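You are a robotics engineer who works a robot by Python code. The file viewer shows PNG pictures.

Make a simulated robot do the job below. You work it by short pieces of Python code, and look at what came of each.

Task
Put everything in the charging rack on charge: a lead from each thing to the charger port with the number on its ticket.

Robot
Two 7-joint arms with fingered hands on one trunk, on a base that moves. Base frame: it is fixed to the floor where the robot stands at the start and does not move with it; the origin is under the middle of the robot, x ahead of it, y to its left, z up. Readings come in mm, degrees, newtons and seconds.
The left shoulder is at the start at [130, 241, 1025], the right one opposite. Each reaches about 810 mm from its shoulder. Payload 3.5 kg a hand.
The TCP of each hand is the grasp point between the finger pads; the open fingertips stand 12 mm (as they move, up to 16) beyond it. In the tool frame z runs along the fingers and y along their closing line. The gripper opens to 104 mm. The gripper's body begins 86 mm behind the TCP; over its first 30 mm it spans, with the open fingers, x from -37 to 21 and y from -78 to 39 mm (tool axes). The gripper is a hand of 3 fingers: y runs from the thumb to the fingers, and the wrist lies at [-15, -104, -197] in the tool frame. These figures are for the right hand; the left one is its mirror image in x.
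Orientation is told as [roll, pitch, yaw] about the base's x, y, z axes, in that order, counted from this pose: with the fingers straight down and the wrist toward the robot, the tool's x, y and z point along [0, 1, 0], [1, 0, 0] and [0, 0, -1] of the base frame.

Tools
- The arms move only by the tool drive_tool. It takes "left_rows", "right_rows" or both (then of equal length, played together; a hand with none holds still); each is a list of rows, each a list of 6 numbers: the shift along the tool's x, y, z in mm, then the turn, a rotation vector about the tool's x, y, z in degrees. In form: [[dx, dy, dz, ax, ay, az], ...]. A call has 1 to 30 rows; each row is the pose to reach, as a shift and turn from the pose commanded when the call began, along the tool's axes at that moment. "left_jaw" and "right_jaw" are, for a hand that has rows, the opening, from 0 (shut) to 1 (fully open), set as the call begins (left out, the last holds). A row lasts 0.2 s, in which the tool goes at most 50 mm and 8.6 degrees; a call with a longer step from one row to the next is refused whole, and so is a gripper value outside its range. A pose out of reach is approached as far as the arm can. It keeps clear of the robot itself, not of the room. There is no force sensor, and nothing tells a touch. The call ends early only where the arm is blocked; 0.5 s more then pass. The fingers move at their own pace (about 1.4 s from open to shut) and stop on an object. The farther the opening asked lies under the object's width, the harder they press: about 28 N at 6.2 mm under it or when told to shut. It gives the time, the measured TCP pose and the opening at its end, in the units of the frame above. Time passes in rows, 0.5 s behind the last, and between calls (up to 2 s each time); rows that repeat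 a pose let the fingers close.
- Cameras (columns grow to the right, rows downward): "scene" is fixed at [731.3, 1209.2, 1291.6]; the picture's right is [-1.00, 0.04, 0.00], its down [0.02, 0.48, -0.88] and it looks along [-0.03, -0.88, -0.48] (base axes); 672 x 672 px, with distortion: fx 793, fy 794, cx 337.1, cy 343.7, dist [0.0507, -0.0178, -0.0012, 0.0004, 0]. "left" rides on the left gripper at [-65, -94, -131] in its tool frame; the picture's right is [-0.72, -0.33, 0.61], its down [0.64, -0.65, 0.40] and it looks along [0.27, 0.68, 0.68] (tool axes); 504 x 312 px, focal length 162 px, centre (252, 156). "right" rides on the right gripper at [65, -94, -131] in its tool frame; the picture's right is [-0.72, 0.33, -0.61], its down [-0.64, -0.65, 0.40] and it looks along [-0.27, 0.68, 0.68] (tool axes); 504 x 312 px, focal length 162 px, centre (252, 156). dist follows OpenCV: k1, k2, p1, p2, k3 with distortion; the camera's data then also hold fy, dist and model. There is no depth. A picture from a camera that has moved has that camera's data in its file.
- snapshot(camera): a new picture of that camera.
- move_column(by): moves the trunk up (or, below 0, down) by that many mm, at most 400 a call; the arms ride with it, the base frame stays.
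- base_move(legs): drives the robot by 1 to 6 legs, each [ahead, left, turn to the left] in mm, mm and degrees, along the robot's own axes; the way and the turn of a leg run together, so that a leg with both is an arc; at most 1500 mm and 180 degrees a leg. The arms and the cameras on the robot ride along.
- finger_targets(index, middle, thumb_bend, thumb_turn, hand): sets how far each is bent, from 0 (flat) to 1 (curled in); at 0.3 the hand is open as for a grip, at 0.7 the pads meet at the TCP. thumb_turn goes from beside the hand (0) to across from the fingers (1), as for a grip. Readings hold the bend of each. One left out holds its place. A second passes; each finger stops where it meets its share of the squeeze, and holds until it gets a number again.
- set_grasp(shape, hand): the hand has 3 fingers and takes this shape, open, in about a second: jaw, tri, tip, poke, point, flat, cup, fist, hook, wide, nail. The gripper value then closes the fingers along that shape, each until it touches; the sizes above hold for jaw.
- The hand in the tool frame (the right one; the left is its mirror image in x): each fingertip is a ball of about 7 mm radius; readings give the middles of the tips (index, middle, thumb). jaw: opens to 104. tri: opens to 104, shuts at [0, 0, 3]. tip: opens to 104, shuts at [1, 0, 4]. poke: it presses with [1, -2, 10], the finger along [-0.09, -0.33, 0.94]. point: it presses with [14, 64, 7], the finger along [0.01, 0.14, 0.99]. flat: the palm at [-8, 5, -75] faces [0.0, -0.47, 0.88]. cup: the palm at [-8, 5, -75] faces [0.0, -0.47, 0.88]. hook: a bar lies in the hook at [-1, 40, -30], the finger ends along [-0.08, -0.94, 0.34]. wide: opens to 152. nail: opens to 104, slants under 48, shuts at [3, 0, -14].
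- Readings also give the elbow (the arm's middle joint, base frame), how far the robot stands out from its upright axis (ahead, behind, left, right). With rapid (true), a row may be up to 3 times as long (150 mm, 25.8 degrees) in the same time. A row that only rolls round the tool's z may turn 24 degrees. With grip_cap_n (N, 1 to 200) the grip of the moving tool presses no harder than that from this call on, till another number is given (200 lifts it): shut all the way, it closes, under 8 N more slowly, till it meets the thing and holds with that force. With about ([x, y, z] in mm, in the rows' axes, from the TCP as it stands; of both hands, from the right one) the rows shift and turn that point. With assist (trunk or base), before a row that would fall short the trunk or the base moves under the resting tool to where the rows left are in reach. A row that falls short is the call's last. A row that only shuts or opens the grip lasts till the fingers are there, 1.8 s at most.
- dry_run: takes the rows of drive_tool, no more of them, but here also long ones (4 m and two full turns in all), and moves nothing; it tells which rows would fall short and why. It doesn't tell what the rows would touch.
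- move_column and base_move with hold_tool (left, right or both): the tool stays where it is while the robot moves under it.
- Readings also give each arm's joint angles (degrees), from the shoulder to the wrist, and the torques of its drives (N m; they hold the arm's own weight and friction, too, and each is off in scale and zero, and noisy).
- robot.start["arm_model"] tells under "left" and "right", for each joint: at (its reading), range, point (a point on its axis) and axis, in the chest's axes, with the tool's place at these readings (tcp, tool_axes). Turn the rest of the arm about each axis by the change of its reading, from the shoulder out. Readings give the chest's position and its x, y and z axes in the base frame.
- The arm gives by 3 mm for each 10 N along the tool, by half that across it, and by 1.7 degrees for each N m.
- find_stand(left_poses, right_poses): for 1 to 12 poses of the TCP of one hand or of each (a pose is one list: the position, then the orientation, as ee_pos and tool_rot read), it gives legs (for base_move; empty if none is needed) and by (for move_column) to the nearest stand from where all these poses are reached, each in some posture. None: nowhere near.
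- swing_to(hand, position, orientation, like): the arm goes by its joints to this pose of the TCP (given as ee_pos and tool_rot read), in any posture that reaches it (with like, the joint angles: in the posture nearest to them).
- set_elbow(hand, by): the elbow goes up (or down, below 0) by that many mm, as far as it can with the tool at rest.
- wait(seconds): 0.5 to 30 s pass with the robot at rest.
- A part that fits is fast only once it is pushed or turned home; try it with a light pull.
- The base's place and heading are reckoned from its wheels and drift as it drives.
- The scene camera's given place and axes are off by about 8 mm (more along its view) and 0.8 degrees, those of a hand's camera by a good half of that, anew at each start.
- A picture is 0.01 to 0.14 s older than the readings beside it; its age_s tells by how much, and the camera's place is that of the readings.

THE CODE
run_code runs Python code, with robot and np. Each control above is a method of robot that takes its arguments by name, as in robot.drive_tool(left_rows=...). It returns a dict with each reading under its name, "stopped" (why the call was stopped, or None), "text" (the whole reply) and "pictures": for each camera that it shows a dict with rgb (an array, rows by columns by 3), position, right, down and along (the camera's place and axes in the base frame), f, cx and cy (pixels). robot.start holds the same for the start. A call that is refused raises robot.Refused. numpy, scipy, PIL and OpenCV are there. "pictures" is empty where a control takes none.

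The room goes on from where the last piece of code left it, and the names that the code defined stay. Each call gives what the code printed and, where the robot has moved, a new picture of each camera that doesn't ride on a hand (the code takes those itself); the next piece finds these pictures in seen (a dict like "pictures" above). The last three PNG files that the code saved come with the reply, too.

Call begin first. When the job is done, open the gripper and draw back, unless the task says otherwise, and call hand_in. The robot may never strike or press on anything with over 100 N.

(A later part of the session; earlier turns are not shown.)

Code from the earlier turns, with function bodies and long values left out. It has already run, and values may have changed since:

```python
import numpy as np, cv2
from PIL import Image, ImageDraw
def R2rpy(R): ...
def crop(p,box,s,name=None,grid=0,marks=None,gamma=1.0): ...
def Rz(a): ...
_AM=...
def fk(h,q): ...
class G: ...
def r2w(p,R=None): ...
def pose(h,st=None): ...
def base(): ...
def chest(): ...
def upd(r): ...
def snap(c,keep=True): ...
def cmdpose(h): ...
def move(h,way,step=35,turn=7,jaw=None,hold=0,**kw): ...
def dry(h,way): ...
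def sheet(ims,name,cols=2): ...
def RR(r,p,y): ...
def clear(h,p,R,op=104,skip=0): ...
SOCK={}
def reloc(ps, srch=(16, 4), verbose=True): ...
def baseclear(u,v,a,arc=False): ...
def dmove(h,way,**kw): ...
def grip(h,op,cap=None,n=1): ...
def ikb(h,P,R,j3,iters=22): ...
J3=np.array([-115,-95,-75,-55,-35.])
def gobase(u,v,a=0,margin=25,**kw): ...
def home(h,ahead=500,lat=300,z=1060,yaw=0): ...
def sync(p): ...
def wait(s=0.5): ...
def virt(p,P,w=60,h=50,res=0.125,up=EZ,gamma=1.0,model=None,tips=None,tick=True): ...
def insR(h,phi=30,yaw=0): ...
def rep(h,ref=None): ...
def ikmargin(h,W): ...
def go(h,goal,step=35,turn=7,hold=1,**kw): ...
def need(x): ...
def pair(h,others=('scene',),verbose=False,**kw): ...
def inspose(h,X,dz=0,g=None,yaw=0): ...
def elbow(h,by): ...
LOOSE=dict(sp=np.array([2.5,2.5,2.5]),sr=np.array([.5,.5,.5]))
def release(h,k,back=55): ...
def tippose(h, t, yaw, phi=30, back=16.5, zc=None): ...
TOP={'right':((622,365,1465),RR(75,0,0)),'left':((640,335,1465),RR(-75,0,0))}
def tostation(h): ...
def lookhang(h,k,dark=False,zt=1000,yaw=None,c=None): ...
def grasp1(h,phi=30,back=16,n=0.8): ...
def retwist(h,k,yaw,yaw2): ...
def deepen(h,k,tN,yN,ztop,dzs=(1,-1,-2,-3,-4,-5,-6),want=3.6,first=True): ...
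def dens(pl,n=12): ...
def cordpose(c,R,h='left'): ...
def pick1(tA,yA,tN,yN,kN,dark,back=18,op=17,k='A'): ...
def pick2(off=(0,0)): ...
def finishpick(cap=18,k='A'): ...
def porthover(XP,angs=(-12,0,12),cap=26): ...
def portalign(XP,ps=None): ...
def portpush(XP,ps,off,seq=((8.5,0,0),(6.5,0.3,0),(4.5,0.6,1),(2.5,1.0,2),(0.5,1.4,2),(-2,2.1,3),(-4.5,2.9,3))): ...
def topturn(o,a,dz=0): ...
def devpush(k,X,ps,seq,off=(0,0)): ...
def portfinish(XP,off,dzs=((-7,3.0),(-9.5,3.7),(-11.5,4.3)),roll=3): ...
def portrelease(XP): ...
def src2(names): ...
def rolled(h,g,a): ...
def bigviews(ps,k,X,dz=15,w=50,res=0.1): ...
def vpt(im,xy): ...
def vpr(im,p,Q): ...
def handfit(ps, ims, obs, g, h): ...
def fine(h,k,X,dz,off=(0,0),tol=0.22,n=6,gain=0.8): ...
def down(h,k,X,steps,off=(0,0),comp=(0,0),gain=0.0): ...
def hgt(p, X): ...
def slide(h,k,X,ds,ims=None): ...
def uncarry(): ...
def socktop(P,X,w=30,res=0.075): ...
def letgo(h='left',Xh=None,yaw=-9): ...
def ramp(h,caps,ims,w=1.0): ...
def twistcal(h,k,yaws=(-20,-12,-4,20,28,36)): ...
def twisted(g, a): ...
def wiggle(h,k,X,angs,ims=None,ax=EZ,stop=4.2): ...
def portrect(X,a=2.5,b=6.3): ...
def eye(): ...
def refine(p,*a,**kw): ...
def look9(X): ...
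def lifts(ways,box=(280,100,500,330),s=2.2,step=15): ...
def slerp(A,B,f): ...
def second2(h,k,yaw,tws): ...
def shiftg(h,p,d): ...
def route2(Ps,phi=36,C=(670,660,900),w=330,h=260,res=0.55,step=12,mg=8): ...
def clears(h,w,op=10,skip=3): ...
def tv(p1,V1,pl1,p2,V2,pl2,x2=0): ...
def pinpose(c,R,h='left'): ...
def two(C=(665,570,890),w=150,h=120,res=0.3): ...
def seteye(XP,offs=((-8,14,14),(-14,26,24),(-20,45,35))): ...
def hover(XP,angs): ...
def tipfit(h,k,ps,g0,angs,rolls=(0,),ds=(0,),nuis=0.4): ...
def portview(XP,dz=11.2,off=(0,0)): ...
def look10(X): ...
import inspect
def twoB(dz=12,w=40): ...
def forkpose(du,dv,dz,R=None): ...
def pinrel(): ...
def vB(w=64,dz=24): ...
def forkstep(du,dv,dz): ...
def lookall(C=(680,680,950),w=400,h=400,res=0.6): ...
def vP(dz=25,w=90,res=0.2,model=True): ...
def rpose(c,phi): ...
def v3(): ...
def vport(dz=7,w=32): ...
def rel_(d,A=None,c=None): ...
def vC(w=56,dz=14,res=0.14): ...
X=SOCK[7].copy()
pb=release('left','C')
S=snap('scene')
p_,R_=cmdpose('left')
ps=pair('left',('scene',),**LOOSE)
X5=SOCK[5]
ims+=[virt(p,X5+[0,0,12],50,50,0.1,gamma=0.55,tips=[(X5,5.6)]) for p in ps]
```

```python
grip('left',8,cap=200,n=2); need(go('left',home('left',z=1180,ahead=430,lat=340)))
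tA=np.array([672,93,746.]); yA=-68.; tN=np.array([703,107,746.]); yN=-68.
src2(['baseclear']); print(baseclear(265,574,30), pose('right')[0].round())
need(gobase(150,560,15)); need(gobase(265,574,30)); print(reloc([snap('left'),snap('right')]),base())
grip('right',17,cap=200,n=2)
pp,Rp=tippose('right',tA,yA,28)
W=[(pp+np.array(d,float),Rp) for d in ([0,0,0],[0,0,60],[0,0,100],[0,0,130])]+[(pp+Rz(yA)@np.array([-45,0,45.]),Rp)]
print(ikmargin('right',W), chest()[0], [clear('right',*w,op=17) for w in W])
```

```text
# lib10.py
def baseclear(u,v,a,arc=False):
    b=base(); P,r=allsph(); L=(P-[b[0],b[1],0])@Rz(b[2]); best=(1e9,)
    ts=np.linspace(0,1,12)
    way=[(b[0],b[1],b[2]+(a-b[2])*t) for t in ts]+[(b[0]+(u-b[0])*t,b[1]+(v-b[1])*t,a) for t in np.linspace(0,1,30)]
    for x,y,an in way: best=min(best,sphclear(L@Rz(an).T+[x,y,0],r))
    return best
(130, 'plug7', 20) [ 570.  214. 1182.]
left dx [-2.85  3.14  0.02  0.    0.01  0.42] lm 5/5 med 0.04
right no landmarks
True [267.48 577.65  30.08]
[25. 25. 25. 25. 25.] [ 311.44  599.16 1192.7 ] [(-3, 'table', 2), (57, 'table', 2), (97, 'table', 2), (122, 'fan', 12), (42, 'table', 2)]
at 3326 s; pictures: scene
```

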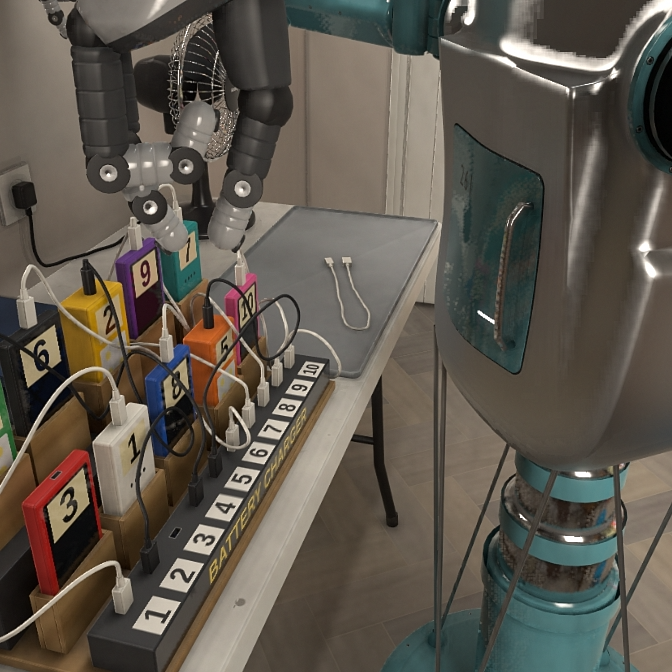

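```python
need(go('right',(pp+Rz(yA)@np.array([-40,0,110.]),Rp)))
pick1(tA,yA,tN,yN,'C',False)
sheet(G.ims,'a.png',3); print(G.pk['tA'],G.pk['yA'],G.pk['tN'],G.pk['yN'],G.st['right_joint angles'])
```

```text
flat A [673.9  94.5 746. ] -71.1 ncc 0.92 dx [-0.   0.9  2.9] [0.036]
flat C [705.2 106.5 746. ] -62.5 ncc 0.93 dx [-1.4 -0.1 -0.5] [0.038]
tips rel [[-17.9, -15.1, 17.5], [-19.3, 17.0, 18.7]]
[673.91  94.49 746.  ] -71.05614809664301 [705.22 106.49 746.  ] -62.520465501093284 [36.2, 89.7, -85.0, 101.4, 72.5, -80.4, -138.8]
at 3337 s; pictures: scene, a.png
```

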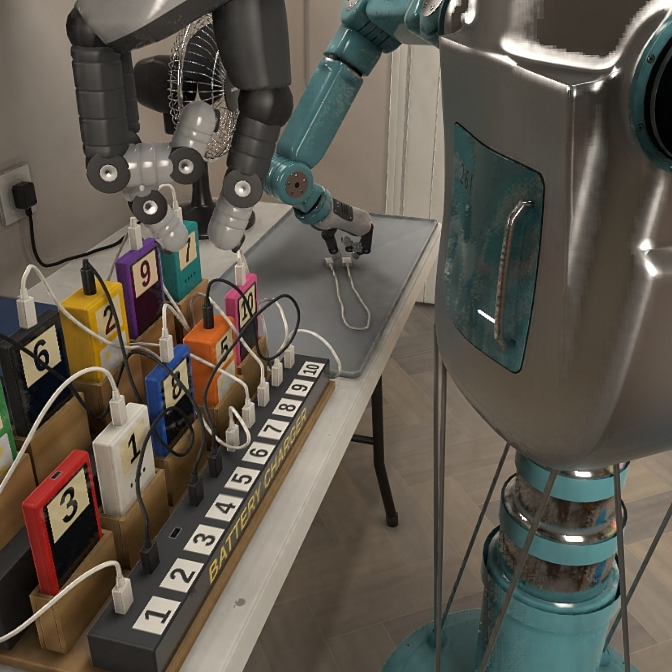

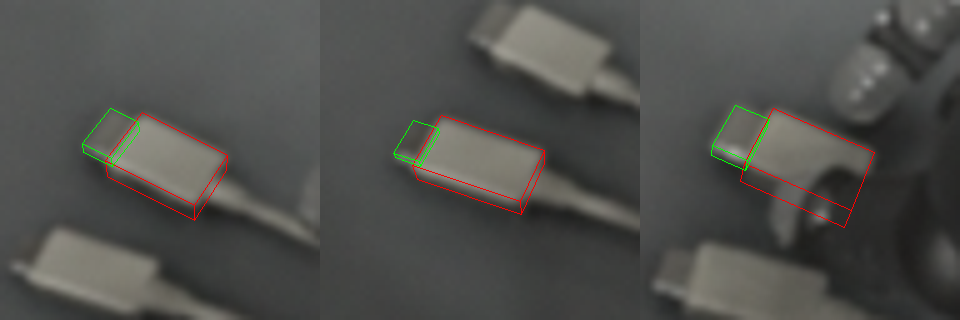

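```python
pick2(off=(0,-0.9)); sheet(G.ims,'a.png',3)
```

```text
['dz 4.2 F 2.0', 'dz 1.0 F 2.2', 'dz 0.2 F 5.3', 'dz 0.1 F 7.1']
right  op 10.5 [1.2, 13.3, 4.5] [1.5, -14.0, 3.5]
right  op 9.0 [1.2, 13.3, 4.5] [0.3, -14.0, 3.8]
right pinch(back,w,n) [18.7 -0.5  8.4] rot(tw,pitch,yaw) [-2.6 -2.3  0.2] tip [19.8 -0.3 23.9]
at 3344 s; pictures: scene, a.png
```

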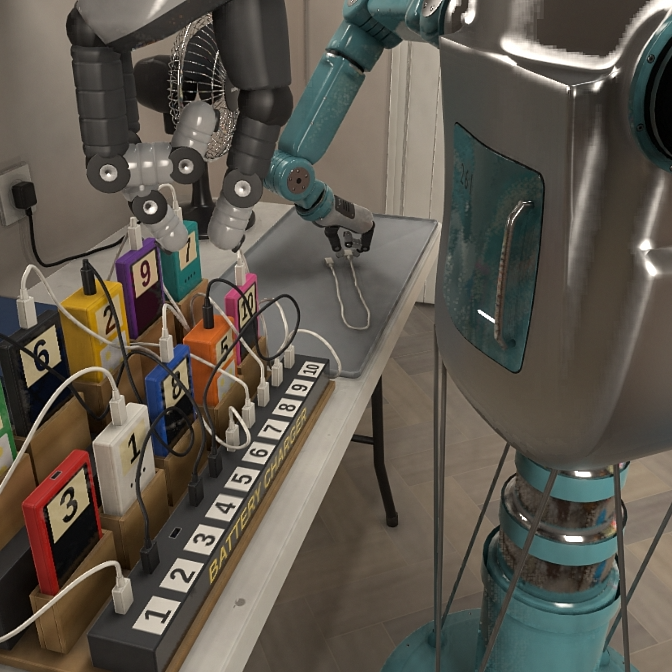

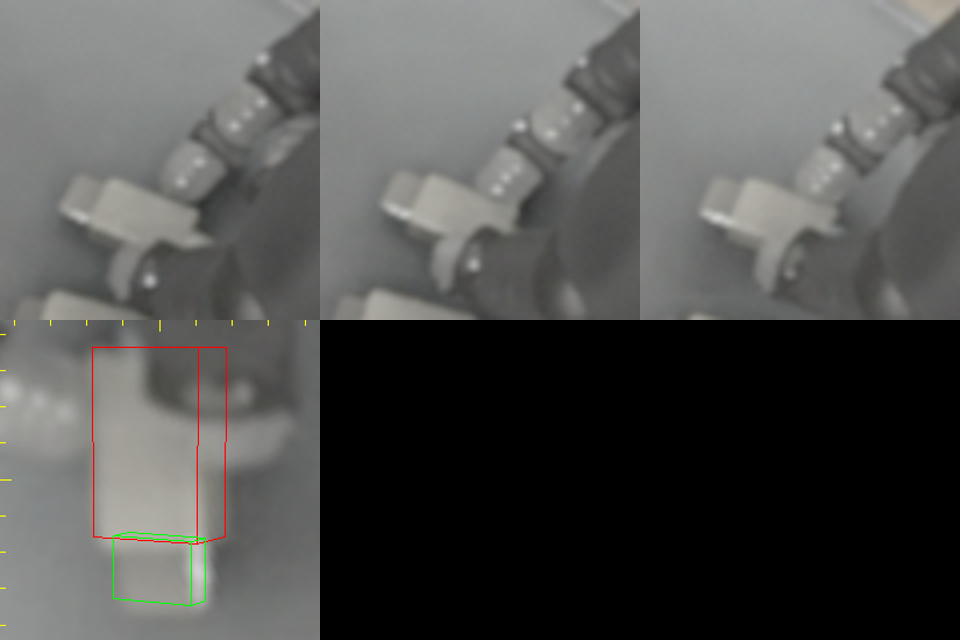

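```python
K=G.pk; deepen('right','A',K['tN']+Rz(K['yN'])@[4,0,0],K['yN'],750.3,dzs=(1,-1,-2.5,-4,-5,-6,-7,-8),want=3.2); sheet(G.ims,'a.png',3)
```

```text
right pinch(back,w,n) [18.8 -1.1  6.2] rot(tw,pitch,yaw) [-2.5 -2.8 -1. ] tip [21.1 -0.3 21.9]
cmd 1 dz 1.5 F 1.6 right pinch(back,w,n) [19.  -1.1  7.5] rot(tw,pitch,yaw) [-2.6 -2.6 -0.8] tip [20.5 -0.3 23.2]
cmd -1 dz -1.1 F 1.2 right pinch(back,w,n) [18.8 -1.1  7.1] rot(tw,pitch,yaw) [-2.7 -2.8 -0.7] tip [20.7 -0.3 22.7]
cmd -2.5 dz -2.2 F 3.4 right pinch(back,w,n) [18.9 -1.2  6.3] rot(tw,pitch,yaw) [-2.7 -2.9 -0.9] tip [21.1 -0.3 21.9]
cmd -4 dz -3.4 F 5.8 right pinch(back,w,n) [19.  -0.9  4.5] rot(tw,pitch,yaw) [-2.7 -2.8 -1. ] tip [22.  -0.4 20.4]
cmd -5 dz -4.3 F 5.5 right pinch(back,w,n) [19.  -0.7  3.6] rot(tw,pitch,yaw) [-2.7 -2.6 -0.7] tip [22.3 -0.4 19.7]
cmd -6 dz -5.6 F 4.7 right pinch(back,w,n) [18.9 -0.7  2.7] rot(tw,pitch,yaw) [-2.8 -2.5 -0.5] tip [22.7 -0.5 18.9]
right  op 8.5 [1.2, 13.2, 4.2] [1.9, -14.1, 3.8]
at 3350 s; pictures: scene, a.png
```

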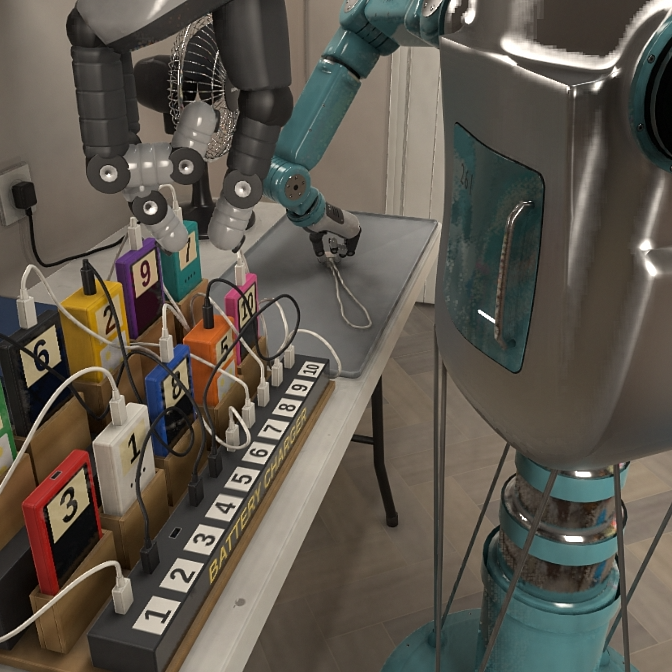

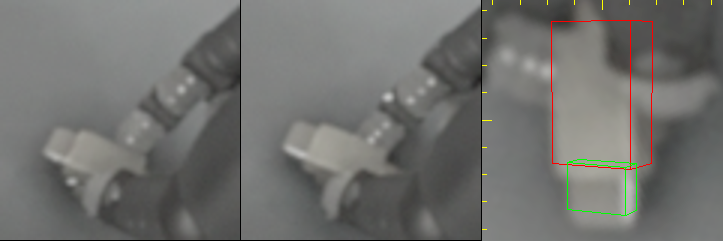

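```python
P=finishpick(17); sheet(G.ims,'a.png',3); rep('right')
pc_,Rc_=cmdpose('right'); print(pc_.round(),R2rpy(Rc_).round())
Rm_=RR(10,0,-10)
ways=[((700,120,860),slerp(Rc_,Rm_,0.25)),((690,110,980),slerp(Rc_,Rm_,0.7)),((690,100,1050),Rm_)]
ways=[(np.array(p,float),R) for p,R in ways]
print(ikmargin('right',ways),[clear('right',*w,op=10) for w in ways]); print(dry('right',ways))
```

```text
right pinch(back,w,n) [19.1 -1.4  2.6] rot(tw,pitch,yaw) [-3.  -2.8 -1.2] tip [23.  -0.4 18.9]
right  op 9.4 [0.9, 13.6, 3.9] [1.0, -12.4, 3.9]
fit A dx [ 1.1  0.   0.3 -0.8 -0.3 -0.9] sd [0.7  0.62 1.35 3.58 4.62 3.53] [0.041]
right pinch(back,w,n) [20.  -2.1  2.4] rot(tw,pitch,yaw) [-3.6 -2.8 -1.4] tip [23.8 -0.4 19.1]
right  op 9.4 [0.9, 13.6, 3.9] [1.0, -12.4, 3.9]
[697. 121. 779.] [  28.    3. -153.]
[  3.34 -64.26 -91.55] [(103, 'table', 2), (164, 'fan', 6), (133, 'fan', 6)]
every row is in reach
at 3355 s; pictures: scene, a.png
```

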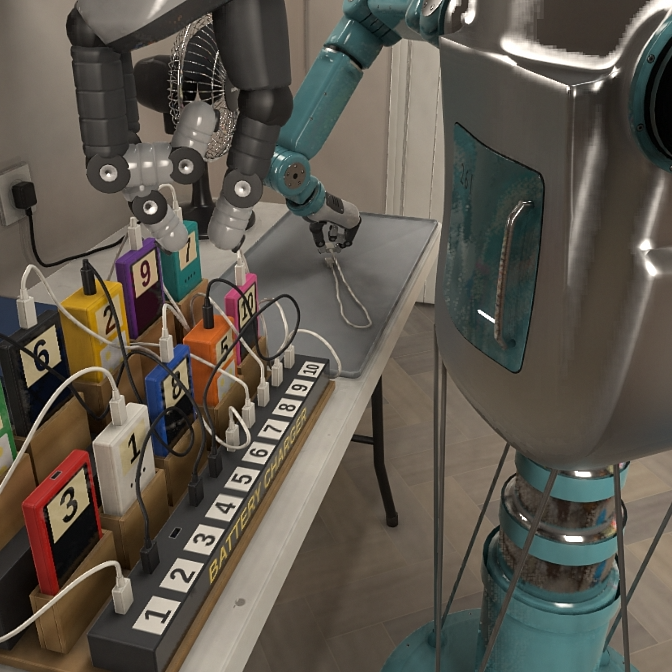

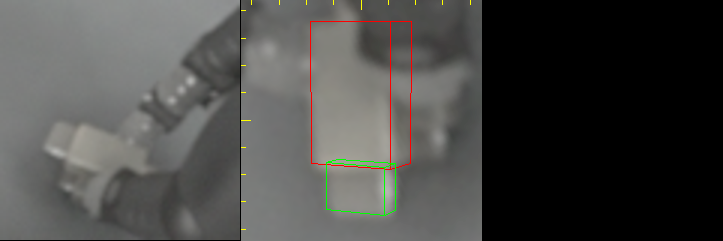

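```python
def ikm_at(h,b,W):
    b0=base(); A=Rz(b0[2]-b[2]); return ikmargin(h,[(np.array([b0[0],b0[1],0])+A@(p-np.array([b[0],b[1],0])),A@R) for p,R in W])
bases=[(267,578,30),(220,540,20),(170,500,10),(170,440,0),(120,420,0)]
poses={}
for nm,p,r in [('a',(700,120,860),(25,0,-145)),('b',(700,120,920),(20,0,-120)),('c',(700,120,980),(15,0,-95)),('d',(700,120,1040),(15,0,-70)),('e',(700,120,1120),(20,0,-45)),('f',(700,110,1220),(35,0,-20)),('g',(690,120,1340),(55,0,0))]:
    poses[nm]=(np.array(p,float),RR(*r))
for b in bases: print(b,ikm_at('right',b,list(poses.values())).round())
print([clear('right',*w,op=10) for w in poses.values()])
```

```text
(267, 578, 30) [-31.   0.   8. -56. -28. -13. -18.]
(220, 540, 20) [-25.  -6.  15.  13.  19.  21.   6.]
(170, 500, 10) [-15.  -4.   8.  15.  25.  25.  24.]
(170, 440, 0) [-15.  -8.   8.  17.  25.  25.  25.]
(120, 420, 0) [-2.  0. 11. 20. 25. 25. 25.]
[(102, 'fan', 12), (129, 'fan', 12), (159, 'fan', 12), (165, 'fan', 6), (150, 'fan', 6), (164, 'fan', 3), (235, 'fan', 4)]
at 3355 s; pictures: none, as the robot has not moved
```

```python
ims=[]
for nm in 'abc':
    need(dmove('right',poses[nm],step=15,hold=1,margin=15)); print(nm,G.st['right_joint angles'])
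need(gobase(215,540,18,hold_tool='right')); print(G.st['right_joint angles'])
need(dmove('right',poses['d'],step=15,hold=1,margin=15))
need(gobase(160,460,3,hold_tool='right')); print(G.st['right_joint angles']); rep('right')
```

```text
a [43.5, 104.8, -80.4, 117.8, 68.7, -87.9, -153.3]
b [34.1, 122.1, -73.5, 131.7, 61.3, -75.7, -172.6]
DRY right hand would fall short: row 1 (row 1: joint 2, 7 at its end (1 is at the shoulder); short by 8.0 mm and 3.0 degrees; another posture of the arm reaches the last pose; with assist the robot looks for a place from which the rows are in reach)
Traceback (most recent call last):
  File "code545", line 4, in <module>
    need(dmove('right',poses[nm],step=15,hold=1,margin=15)); print(nm,G.st['right_joint angles'])
    ~~~~^^^^^^^^^^^^^^^^^^^^^^^^^^^^^^^^^^^^^^^^^^^^^^^^^^^
RuntimeError: step failed
at 3358 s; pictures: scene
```

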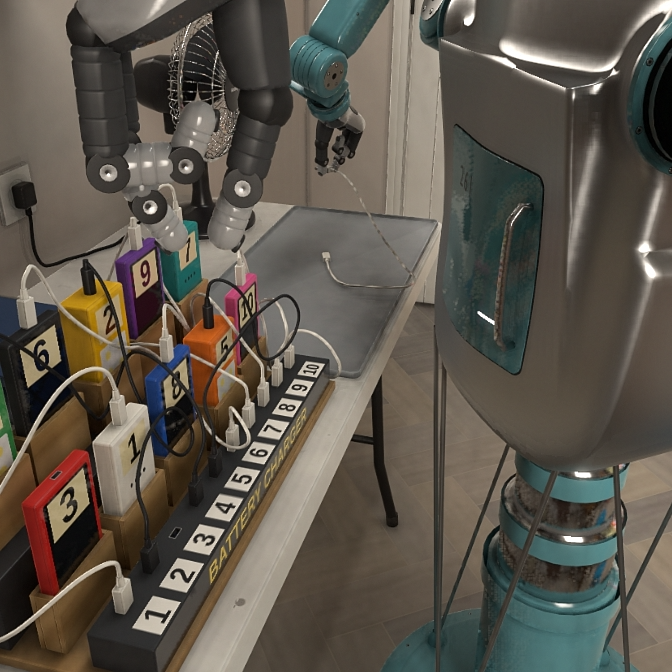

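```python
def stepto(p,r,step=15):
    need(dmove('right',(np.array(p,float),RR(*r)),step=step,hold=1,margin=15)); print(p,r,G.st['right_joint angles'])
stepto((700,120,925),(20,0,-160)); stepto((700,120,960),(15,0,-200))
need(gobase(215,540,18,hold_tool='right')); print(G.st['right_joint angles'])
stepto((700,120,1020),(12,0,-240))
need(gobase(160,460,3,hold_tool='right')); print(G.st['right_joint angles']); rep('right')
```

```text
(700, 120, 925) (20, 0, -160) [35.2, 112.0, -63.6, 111.9, 90.4, -92.3, -158.1]
(700, 120, 960) (15, 0, -200) [38.6, 110.6, -62.1, 89.2, 116.8, -101.1, -147.5]
[39.0, 95.6, -45.1, 86.2, 107.0, -114.5, -139.3]
(700, 120, 1020) (12, 0, -240) [42.2, 103.8, -47.1, 75.1, 130.6, -110.1, -115.8]
[42.4, 96.7, -38.4, 74.0, 124.7, -114.9, -110.8]
right  op 10.4 [1.8, 13.5, 5.1] [1.2, -13.4, 2.9]
at 3367 s; pictures: scene
```

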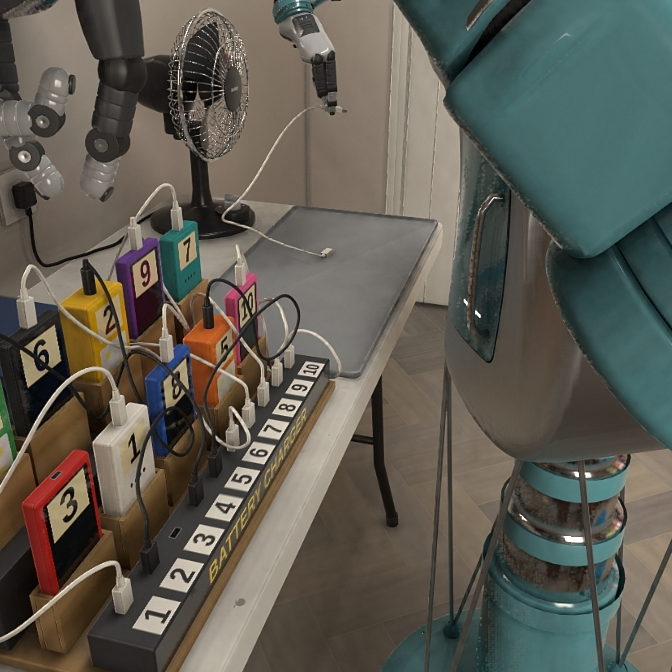

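```python
ims=[]
for p,r in [((660,120,1110),(8,0,-262)),((660,120,1190),(15,0,-300)),((670,120,1270),(35,0,-335)),((680,130,1340),(55,0,-360))]:
    stepto(p,r,12); ims+=[crop(snap('scene'),(180,0,450,330),1.6)]
sheet(ims,'a.png',4); rep('right')
```

```text
(660, 120, 1110) (8, 0, -262) [50.9, 117.6, -48.5, 82.5, 144.8, -106.0, -97.8]
(660, 120, 1190) (15, 0, -300) [52.6, 125.3, -44.5, 77.8, 153.3, -100.5, -62.8]
(670, 120, 1270) (35, 0, -335) [59.3, 121.2, -34.9, 66.3, 151.3, -103.7, -18.2]
(680, 130, 1340) (55, 0, -360) [76.1, 119.5, -31.7, 69.9, 145.8, -95.3, 20.1]
right  op 10.5 [0.7, 11.6, 4.6] [1.2, -13.4, 2.9]
at 3377 s; pictures: scene, a.png
```

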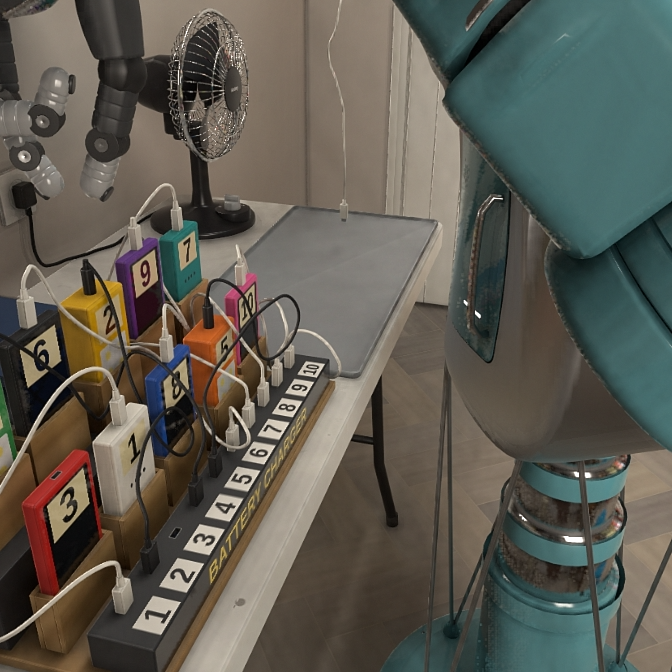

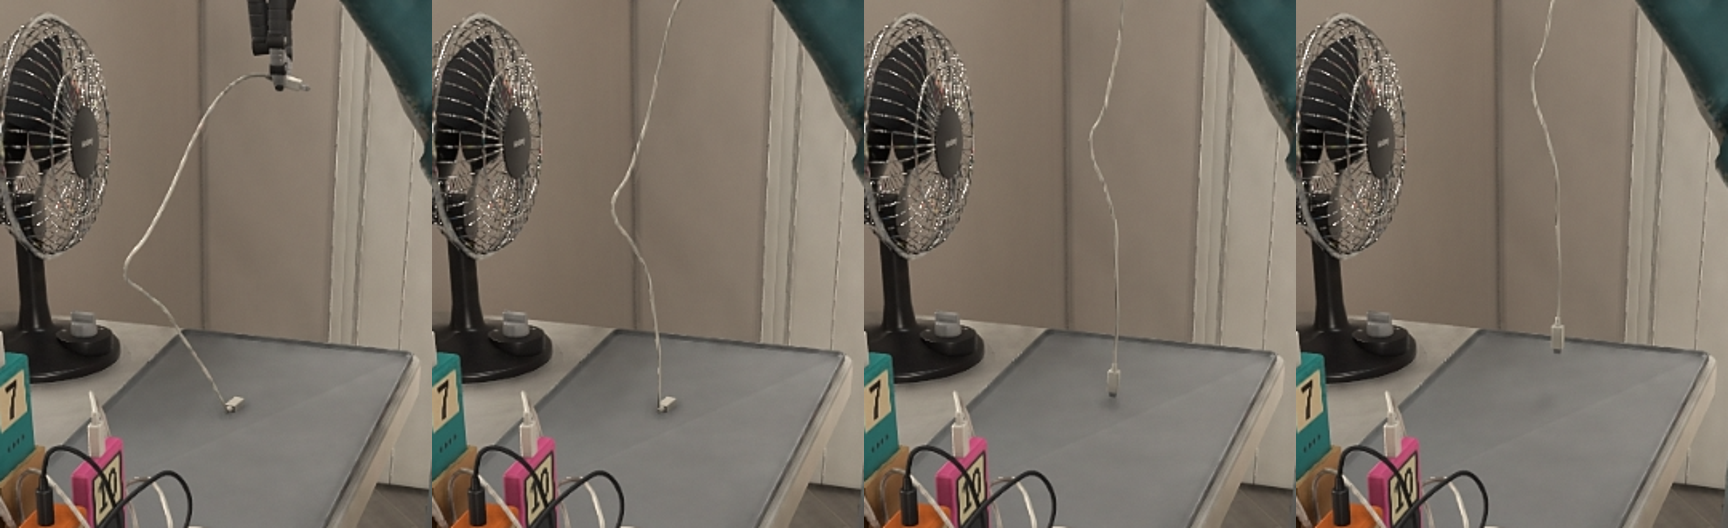

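```python
need(go('right',((660,300,1400),RR(65,0,0)),step=22)); print(G.st['right_joint angles'])
tostation('right'); print(G.st['right_joint angles'])
need(go('right',((622,365,1490),TOP['right'][1]),step=20)); wait(3)
print(reloc([snap('left'),snap('right')]), base(), chest()[0],G.st['right_joint angles']); rep('right')
src2(['second2','retwist']); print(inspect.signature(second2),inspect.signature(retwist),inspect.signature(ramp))
```

```text
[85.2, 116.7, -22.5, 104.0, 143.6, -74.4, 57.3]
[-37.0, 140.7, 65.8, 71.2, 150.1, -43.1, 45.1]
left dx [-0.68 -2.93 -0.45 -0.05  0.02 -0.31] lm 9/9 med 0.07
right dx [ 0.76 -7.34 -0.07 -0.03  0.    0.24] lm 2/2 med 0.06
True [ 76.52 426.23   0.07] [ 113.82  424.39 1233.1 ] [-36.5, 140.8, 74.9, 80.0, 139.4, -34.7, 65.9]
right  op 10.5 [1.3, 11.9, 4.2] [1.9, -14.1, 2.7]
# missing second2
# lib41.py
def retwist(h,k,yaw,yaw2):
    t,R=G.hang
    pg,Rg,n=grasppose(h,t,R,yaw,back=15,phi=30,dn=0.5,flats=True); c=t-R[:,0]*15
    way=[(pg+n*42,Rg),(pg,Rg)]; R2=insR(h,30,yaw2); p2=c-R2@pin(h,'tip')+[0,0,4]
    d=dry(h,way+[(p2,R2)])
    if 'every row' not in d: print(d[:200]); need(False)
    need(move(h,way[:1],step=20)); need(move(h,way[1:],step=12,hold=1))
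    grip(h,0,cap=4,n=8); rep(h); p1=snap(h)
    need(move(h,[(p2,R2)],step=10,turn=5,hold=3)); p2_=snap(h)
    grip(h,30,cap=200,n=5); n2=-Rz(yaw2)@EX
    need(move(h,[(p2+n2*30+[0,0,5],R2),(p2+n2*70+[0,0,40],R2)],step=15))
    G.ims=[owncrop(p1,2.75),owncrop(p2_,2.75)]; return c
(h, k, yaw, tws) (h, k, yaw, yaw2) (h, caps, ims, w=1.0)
at 3400 s; pictures: scene
```

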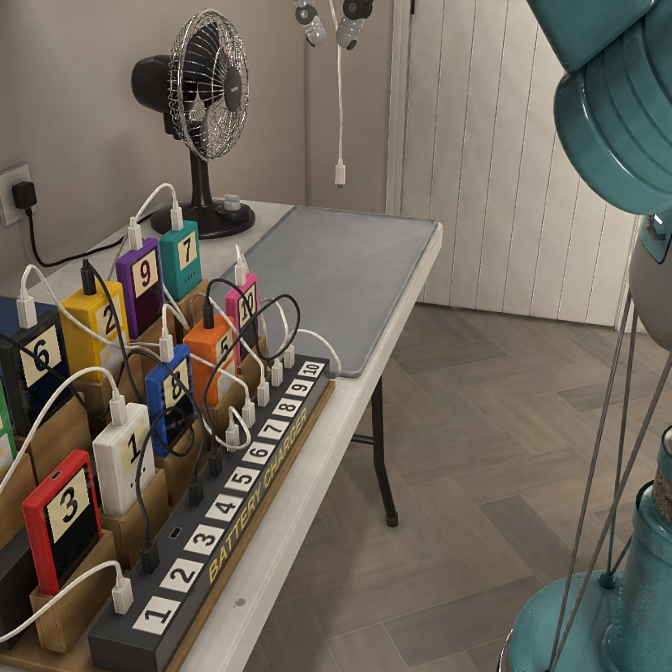

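```python
src2(['ikb','elbow','fk']); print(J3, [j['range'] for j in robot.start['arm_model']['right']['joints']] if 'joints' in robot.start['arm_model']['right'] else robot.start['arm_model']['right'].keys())
c,C=chest(); p_,R_=pose('right'); j3=np.arange(-110,100,15.)
Q,m,pts=ikb('right',np.repeat([C.T@(p_-c)],len(j3),0),np.repeat([C.T@R_],len(j3),0),j3,40)
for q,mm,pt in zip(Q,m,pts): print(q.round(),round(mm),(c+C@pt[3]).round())
print(r2w(G.st['right_elbow'],np.eye(3))[0].round())
```

```text
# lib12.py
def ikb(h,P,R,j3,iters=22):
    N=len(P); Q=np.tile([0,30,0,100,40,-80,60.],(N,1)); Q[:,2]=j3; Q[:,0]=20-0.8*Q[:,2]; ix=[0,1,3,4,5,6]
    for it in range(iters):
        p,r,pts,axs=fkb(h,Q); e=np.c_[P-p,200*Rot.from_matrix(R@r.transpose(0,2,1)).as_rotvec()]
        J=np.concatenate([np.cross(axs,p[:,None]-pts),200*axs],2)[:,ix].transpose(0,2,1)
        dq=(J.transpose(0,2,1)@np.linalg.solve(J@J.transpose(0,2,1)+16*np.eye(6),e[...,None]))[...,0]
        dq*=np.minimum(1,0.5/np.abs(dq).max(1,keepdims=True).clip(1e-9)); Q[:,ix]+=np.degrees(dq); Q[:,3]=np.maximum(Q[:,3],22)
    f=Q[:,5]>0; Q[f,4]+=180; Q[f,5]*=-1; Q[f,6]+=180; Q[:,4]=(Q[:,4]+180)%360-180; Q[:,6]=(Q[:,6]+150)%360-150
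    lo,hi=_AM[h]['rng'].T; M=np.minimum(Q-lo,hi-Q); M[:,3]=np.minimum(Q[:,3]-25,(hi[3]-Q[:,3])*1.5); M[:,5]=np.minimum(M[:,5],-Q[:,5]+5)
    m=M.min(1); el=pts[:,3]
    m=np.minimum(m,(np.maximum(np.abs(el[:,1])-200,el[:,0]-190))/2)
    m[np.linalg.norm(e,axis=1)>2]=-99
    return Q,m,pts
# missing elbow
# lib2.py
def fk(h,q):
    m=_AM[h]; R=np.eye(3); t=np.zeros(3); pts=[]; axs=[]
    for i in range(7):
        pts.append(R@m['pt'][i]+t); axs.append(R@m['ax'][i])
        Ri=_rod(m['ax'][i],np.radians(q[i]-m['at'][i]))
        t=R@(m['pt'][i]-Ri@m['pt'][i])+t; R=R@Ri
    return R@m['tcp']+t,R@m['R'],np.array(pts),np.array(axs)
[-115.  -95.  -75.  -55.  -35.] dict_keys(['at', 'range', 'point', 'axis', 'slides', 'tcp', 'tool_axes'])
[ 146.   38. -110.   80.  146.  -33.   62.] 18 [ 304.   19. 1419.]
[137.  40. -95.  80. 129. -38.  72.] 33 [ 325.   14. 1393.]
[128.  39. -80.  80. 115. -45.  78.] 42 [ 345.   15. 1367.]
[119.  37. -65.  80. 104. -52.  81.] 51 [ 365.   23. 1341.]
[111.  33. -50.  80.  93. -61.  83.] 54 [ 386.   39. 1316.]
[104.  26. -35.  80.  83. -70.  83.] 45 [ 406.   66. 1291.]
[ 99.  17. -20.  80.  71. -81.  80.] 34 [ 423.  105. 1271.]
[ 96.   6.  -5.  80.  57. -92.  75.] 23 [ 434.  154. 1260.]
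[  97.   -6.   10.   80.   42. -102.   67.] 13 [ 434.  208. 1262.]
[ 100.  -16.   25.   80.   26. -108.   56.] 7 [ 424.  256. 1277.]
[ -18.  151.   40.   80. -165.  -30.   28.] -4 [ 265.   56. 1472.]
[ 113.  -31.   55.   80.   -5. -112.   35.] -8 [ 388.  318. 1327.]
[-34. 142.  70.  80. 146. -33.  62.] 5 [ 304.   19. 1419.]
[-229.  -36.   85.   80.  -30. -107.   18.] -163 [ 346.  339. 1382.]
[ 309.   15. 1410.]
at 3400 s; pictures: none, as the robot has not moved
```

```python
print(_AM['right']['rng'].tolist())
def flip(q): q=q.copy(); q[0]-=180; q[1]=180-q[1]; q[2]+=180; return q
def sols(b,p,R,zc=1190):
    b0=base(); A=Rz(b0[2]-b[2]); p=np.array([b0[0],b0[1],chest()[0][2]-zc])+A@(np.array(p,float)-np.array([b[0],b[1],0])); R=A@R
    c,C=chest(); j3=np.array([-120,-100,-80,-60,-40.]); Q,m,pts=ikb('right',np.repeat([C.T@(p-c)],5,0),np.repeat([C.T@R],5,0),j3,40)
    lo,hi=_AM['right']['rng'].T
    return [(flip(q).round().astype(int).tolist(),int(np.minimum(flip(q)-lo,hi-flip(q)).min()),int(mm)) for q,mm in zip(Q,m)]
for nm,b,p,R,zc in [('c2',(50,400,0),(640,300,1420),Rz(10)@RR(58,0,0),1232),('c3',(50,400,0),(650,210,1290),Rz(30)@RR(25,0,0),1232),('c6',(50,400,0),(590,210,1170),insR('right',40,0),1232),('port',(55,823,0),(621,878,806),insR('right',28,0),1190)]:
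    print(nm); [print('  ',s) for s in sols(b,p,R,zc)]
# joint-space straight line from now to the normal branch
q0=np.array(G.st['right_joint angles']); q1=np.array([119,37,-65,80,104,-52,81.]); c,C=chest()
for f in np.linspace(0,1,9): print((c+C@fk('right',q0+(q1-q0)*f)[0]).round(),end=' ')
```

```text
[[-66.0, 170.0], [-23.0, 147.0], [-147.0, 147.0], [2.0, 144.0], [-164.0, 164.0], [-115.0, 115.0], [-172.0, 172.0]]
c2
   ([-40, 152, 60, 54, 166, -56, 25], -4, -2)
   ([-48, 149, 80, 54, 146, -59, 34], -2, 18)
   ([-57, 149, 100, 54, 127, -65, 41], -2, 29)
   ([-65, 152, 120, 54, 110, -72, 45], -4, 29)
   ([-72, 157, 140, 54, 93, -81, 47], -10, 29)
c3
   ([-48, 153, 60, 44, 152, -74, -10], -5, 12)
   ([-55, 150, 80, 44, 134, -78, -4], -3, 19)
   ([-63, 150, 100, 44, 117, -84, 0], -3, 19)
   ([-70, 153, 120, 44, 100, -90, 2], -5, 19)
   ([-75, 157, 140, 44, 83, -98, 3], -10, 17)
c6
   ([-46, 120, 60, 117, 96, -27, -50], 19, 27)
   ([-63, 117, 80, 117, 90, -36, -49], 3, 40)
   ([-79, 117, 100, 117, 86, -44, -49], -13, 41)
   ([-95, 120, 120, 117, 82, -52, -50], -29, 41)
   ([-110, 127, 140, 117, 77, -63, -53], -44, 41)
port
   ([-103, 171, 60, 81, -25, -38, 46], -36, 27)
   ([-116, 166, 80, 81, -21, -32, 22], -50, 36)
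   ([-130, 166, 100, 81, -13, -28, -5], -63, 32)
   ([-143, 171, 120, 81, 0, -26, -38], -76, 30)
   ([-154, 180, 140, 81, 14, -28, -74], -88, 10)
[ 618.  361. 1491.] [ 617.  187. 1544.] [ 581.   25. 1554.] [ 555.  -84. 1513.] [ 571. -113. 1453.] [ 619.  -57. 1420.] [ 659.   65. 1432.] [ 658.  220. 1468.] [ 618.  366. 1491.]
at 3400 s; pictures: none, as the robot has not moved
```

```python
def solsn(b,p,R,j3=np.array([-130,-115,-100,-80,-60,-40.])):
    b0=base(); A=Rz(b0[2]-b[2]); p=np.array([b0[0],b0[1],0])+A@(np.array(p,float)-np.array([b[0],b[1],0])); R=A@R
    c,C=chest(); n=len(j3); Q,m,pts=ikb('right',np.repeat([C.T@(p-c)],n,0),np.repeat([C.T@R],n,0),j3,40); return Q,m
def dev(q0,q1):
    P=np.array([fk('right',q0+(q1-q0)*f)[0] for f in np.linspace(0,1,13)]); return np.linalg.norm(P-P[0],axis=1).max()
for b in [(76,426,0),(140,440,0),(190,450,0)]:
  for p in [(622,365,1490),(600,300,1420),(580,220,1400),(580,150,1400)]:
    Q,m=solsn(b,p,RR(68,0,0)); print(b,p,[(int(q[1]),int(mm),int(dev(flip(q),q))) for q,mm in zip(Q,m)])
```

```text
(76, 426, 0) (622, 365, 1490) [(29, -7, 533), (33, 13, 520), (35, 28, 514), (35, 39, 531), (32, 48, 561), (25, 40, 606)]
(76, 426, 0) (600, 300, 1420) [(46, 3, 327), (50, 21, 320), (52, 32, 318), (52, 46, 330), (49, 57, 354), (42, 46, 398)]
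(76, 426, 0) (580, 220, 1400) [(59, 8, 205), (62, 20, 201), (64, 28, 201), (64, 38, 210), (62, 47, 228), (56, 47, 261)]
(76, 426, 0) (580, 150, 1400) [(64, 6, 174), (67, 15, 171), (68, 22, 171), (68, 31, 178), (66, 39, 193), (61, 42, 222)]
(140, 440, 0) (622, 365, 1490) [(38, 1, 397), (42, 12, 388), (44, 22, 386), (44, 35, 400), (41, 48, 429), (33, 39, 477)]
(140, 440, 0) (600, 300, 1420) [(56, 3, 211), (60, 14, 208), (62, 26, 208), (62, 41, 218), (59, 56, 238), (52, 47, 276)]
(140, 440, 0) (580, 220, 1400) [(71, 1, 105), (73, 13, 104), (74, 26, 105), (74, 37, 111), (72, 43, 123), (68, 49, 145)]
(140, 440, 0) (580, 150, 1400) [(76, 1, 77), (77, 13, 76), (78, 25, 77), (78, 30, 82), (77, 35, 90), (74, 40, 107)]
(190, 450, 0) (622, 365, 1490) [(44, -4, 312), (48, 6, 306), (51, 16, 305), (51, 31, 318), (47, 45, 346), (39, 38, 392)]
(190, 450, 0) (600, 300, 1420) [(64, -3, 141), (67, 8, 139), (68, 20, 141), (68, 37, 148), (66, 45, 165), (60, 45, 194)]
(190, 450, 0) (580, 220, 1400) [(79, -7, 47), (81, 6, 47), (81, 19, 48), (81, 35, 52), (80, 38, 58), (78, 42, 70)]
(190, 450, 0) (580, 150, 1400) [(85, -8, 23), (85, 5, 23), (86, 19, 23), (86, 29, 25), (85, 30, 28), (84, 33, 35)]
at 3400 s; pictures: none, as the robot has not moved
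```

```python
need(dmove('right',(np.array([595,170,1400.]),RR(68,0,0)),step=15,hold=1)); print(G.st['right_joint angles'])
need(gobase(170,445,0,hold_tool='right')); print(G.st['right_joint angles'],base()); rep('right')
Q,m=solsn(base(),*pose('right')); q0=np.array(G.st['right_joint angles'])
for q,mm in zip(Q,m): print(q.round(),round(mm),round(dev(q0,q)))
```

```text
[-42.9, 114.7, 78.4, 84.0, 141.7, -53.5, 42.5]
[-32.1, 99.8, 77.8, 101.1, 136.4, -58.4, 52.8] [168.29 439.04  -0.03]
right  op 10.5 [1.3, 11.9, 4.2] [1.9, -14.1, 2.7]
[ 172.   78. -130.  101.  143.  -55.   48.] -2 60
[ 159.   80. -115.  101.  139.  -57.   51.] 11 63
[ 146.   80. -100.  101.  136.  -59.   53.] 24 64
[129.  80. -80. 101. 132. -61.  56.] 32 65
[111.  79. -60. 101. 129. -64.  58.] 35 68
[ 95.  76. -40. 101. 124. -68.  61.] 40 73
at 3407 s; pictures: scene
```

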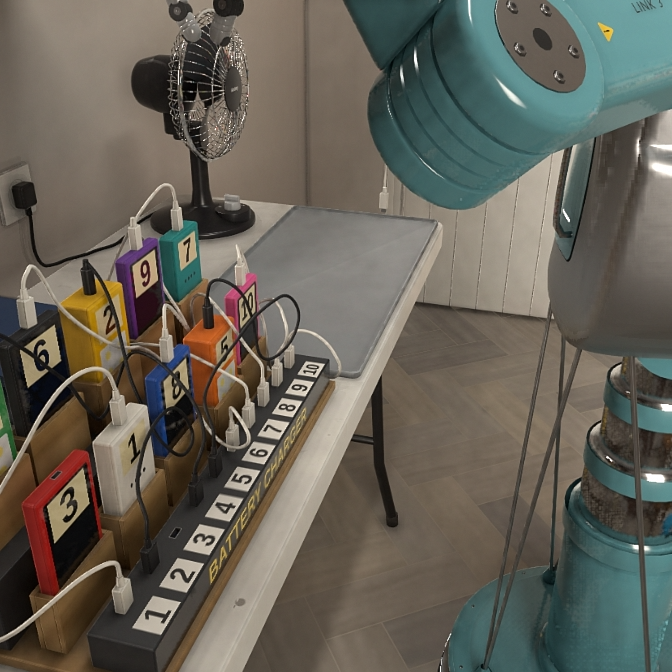

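```python
try:
    r=upd(robot.swing_to(hand='right',position=list(map(float,G.st['right_ee_pos'])),orientation=list(map(float,G.st['right_tool_rot'])),like=[111,79,-60,101,129,-64,58]))
    G.cmd={'left':None,'right':None}; print(r['stopped'],G.st['right_joint angles'],pose('right')[0].round()); rep('right')
except robot.Refused as e: print('refused',e)
```

```text
refused it found no way there; nothing moved
at 3408 s; pictures: scene
```

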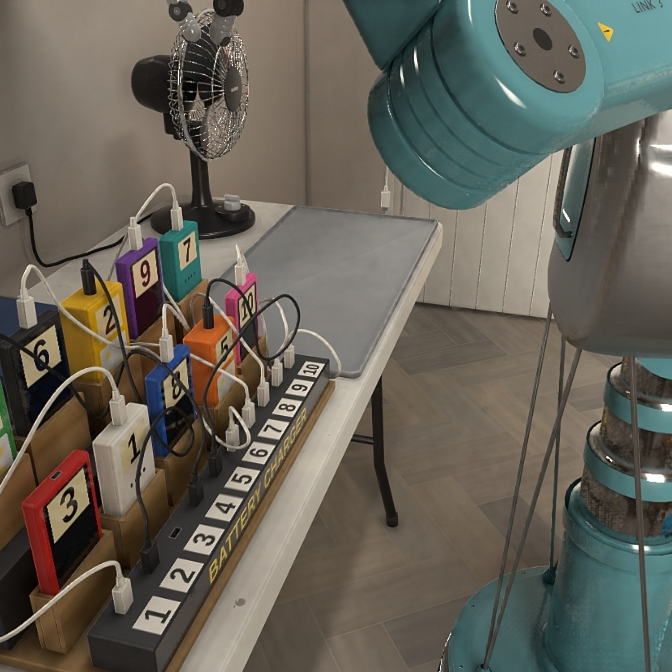

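```python
c,C=chest(); q1=Q[4]; print([(c+C@fk('right',q0+(q1-q0)*f)[0]).round().tolist() for f in np.linspace(0,1,7)])
need(dmove('right',(np.array([575,130,1400.]),RR(68,0,0)),step=10,hold=1)); print(G.st['right_joint angles'])
Q,m=solsn(base(),*pose('right')); q0=np.array(G.st['right_joint angles'])
for q,mm in zip(Q,m): print(q.round(),round(mm),round(dev(q0,q)))
def tryswing(like):
    try:
        r=upd(robot.swing_to(hand='right',position=list(map(float,G.st['right_ee_pos'])),orientation=list(map(float,G.st['right_tool_rot'])),like=list(map(float,like))))
        G.cmd={'left':None,'right':None}; print(r['stopped'],G.st['right_joint angles'],pose('right')[0].round()); rep('right'); return True
    except robot.Refused as e: print('refused',e); return False
for i in (5,4,3):
    if tryswing(Q[i]): break
```

```text
[[597.0, 170.0, 1399.0], [591.0, 135.0, 1400.0], [587.0, 110.0, 1397.0], [587.0, 104.0, 1393.0], [591.0, 115.0, 1391.0], [595.0, 141.0, 1394.0], [596.0, 170.0, 1400.0]]
[-29.6, 95.4, 78.3, 98.4, 137.8, -65.7, 49.8]
[ 176.   83. -130.   99.  141.  -64.   47.] -6 32
[ 163.   84. -115.   99.  139.  -65.   49.] 7 33
[ 149.   85. -100.   99.  138.  -66.   50.] 21 34
[130.  85. -80.  99. 136. -67.  51.] 28 34
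[112.  84. -60.  99. 133. -68.  53.] 31 36
[ 94.  82. -40.  99. 130. -71.  55.] 34 39
refused it found no way there; nothing moved
refused it found no way there; nothing moved
refused it found no way there; nothing moved
at 3411 s; pictures: scene
```

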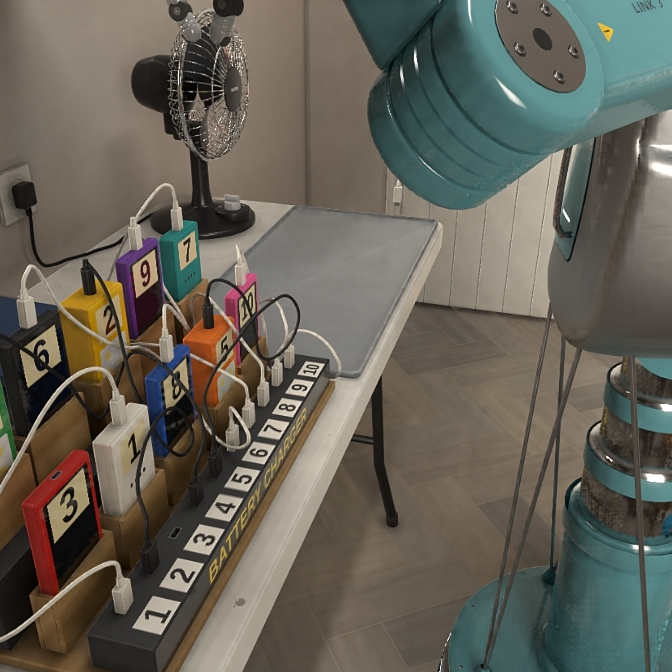

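```python
for p in [(575,100,1400),(570,60,1400),(565,20,1400)]:
    Q,m=solsn(base(),np.array(p,float),RR(68,0,0)); print(p,[(q[:4].round().tolist(),int(mm)) for q,mm in zip(Q[2:4],m[2:4])])
for b in [(200,450,0),(230,450,0),(260,450,0)]:
    Q,m=solsn(b,np.array((590,100,1400),float),RR(68,0,0)); print(b,[(q[:4].round().tolist(),int(mm)) for q,mm in zip(Q[2:4],m[2:4])], baseclear(*b))
```

```text
(575, 100, 1400) [([149.0, 85.0, -100.0, 93.0], 20), ([131.0, 85.0, -80.0, 93.0], 26)]
(570, 60, 1400) [([150.0, 86.0, -100.0, 85.0], 20), ([131.0, 86.0, -80.0, 85.0], 25)]
(565, 20, 1400) [([150.0, 85.0, -100.0, 76.0], 20), ([132.0, 85.0, -80.0, 76.0], 24)]
(200, 450, 0) [([151.0, 88.0, -100.0, 93.0], 18), ([132.0, 88.0, -80.0, 93.0], 26)] (177, 'plug6', 2)
(230, 450, 0) [([156.0, 91.0, -100.0, 97.0], 13), ([136.0, 91.0, -80.0, 97.0], 25)] (168, 'plug6', 2)
(260, 450, 0) [([161.0, 95.0, -100.0, 101.0], 8), ([140.0, 95.0, -80.0, 101.0], 25)] (163, 'plug6', 2)
at 3411 s; pictures: none, as the robot has not moved
```

```python
need(dmove('right',(np.array([580,100,1400.]),RR(68,0,0)),step=10,hold=1)); print(G.st['right_joint angles'])
for u_ in (205,230,255):
    need(gobase(u_,450,0,hold_tool='right')); print(base(),G.st['right_joint angles'])
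```

```text
[-29.6, 95.6, 77.4, 91.8, 139.8, -70.0, 44.5]
[206.33 451.14  -0.03] [-25.6, 90.6, 79.1, 95.3, 138.2, -74.8, 48.0]
[226.98 451.25   0.37] [-23.2, 87.5, 80.5, 98.8, 137.3, -77.0, 51.3]
[255.04 454.92   0.17] [-20.5, 84.4, 82.6, 102.3, 136.8, -80.1, 55.3]
at 3418 s; pictures: scene
```

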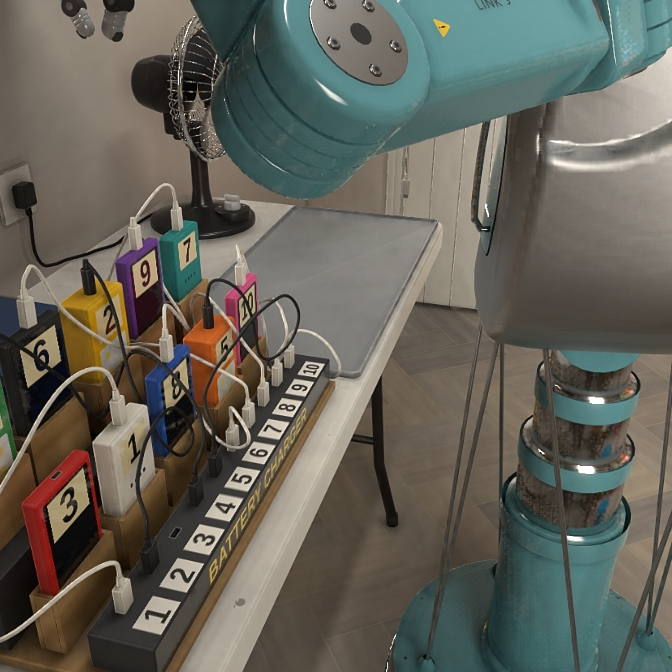

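```python
for i in range(2):
    elbow('right',-60); print(G.st['right_joint angles'],G.st['right_elbow']); rep('right')
for u_ in (210,160):
    need(gobase(u_,445,0,hold_tool='right')); print(base(),G.st['right_joint angles'])
```

```text
[54.4, 70.2, 25.6, 102.4, 121.0, -96.0, 68.1] [386.3, -191.9, 1190.3]
right  op 9.7 [1.3, 11.9, 4.2] [1.3, -14.0, 4.2]
[63.5, 62.9, 24.6, 102.3, 115.3, -103.7, 72.4] [424.0, -188.4, 1187.1]
right  op 9.7 [1.3, 11.9, 4.2] [1.3, -14.0, 4.2]
[213.65 439.59  -0.23] [67.5, 60.3, 15.3, 99.1, 110.5, -100.1, 68.3]
[158.65 445.57   0.17] [74.8, 57.1, 5.1, 89.6, 105.1, -98.5, 61.0]
at 3426 s; pictures: scene
```

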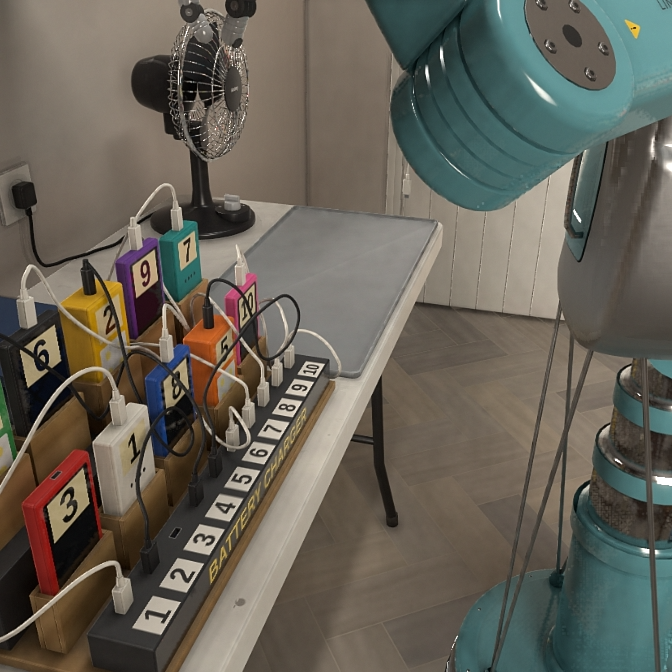

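```python
need(go('right',((640,300,1420),RR(68,0,0)),step=20)); print(G.st['right_joint angles'])
tostation('right'); print(G.st['right_joint angles'],base())
need(go('right',((622,365,1490),TOP['right'][1]),step=20)); wait(3)
print(reloc([snap('left'),snap('right')]), base(), chest()[0],G.st['right_joint angles']); rep('right')
t,R,tw=lookhang('left','C',False,yaw=32); sheet([i.resize((330,330),Image.BICUBIC) for i in G.ims],'a.png',4)
```

```text
[87.4, 37.4, -17.7, 100.8, 85.7, -84.9, 81.5]
[94.3, 24.3, -25.9, 75.2, 77.6, -77.7, 67.2] [ 53.76 403.8   -0.23]
left dx [-1.37 -0.53 -0.15 -0.03  0.01 -0.11] lm 9/9 med 0.06
right dx [ 6.03 -4.74 -0.02 -0.01 -0.01  0.82] lm 2/2 med 0.08
True [ 51.78 403.78  -0.34] [  89.28  402.66 1233.6 ] [101.8, 16.0, -26.8, 71.9, 73.8, -74.7, 77.1]
right  op 9.6 [-0.6, 11.9, 4.1] [1.2, -13.0, 3.7]
hang [628.7 299.4 961. ] [0.95]
settled after 2
left dx [ 1.   -0.26 -0.73 -0.07  0.11 -0.02] lm 6/6 med 0.07
hang [ 614.7  347.8 1000. ] [0.94 0.93]
[(10.3, -68), (7.1, -35), (10.8, 43), (4.2, 77)]
t [615.  346.7 986.2] axis [ 0.01 -0.   -1.  ] twist 77.0 sd [0.5 1.2 0.8 2.6 0.9 0.8] nuis [-0.1  0.1]
twist 77
at 3449 s; pictures: scene, a.png
```

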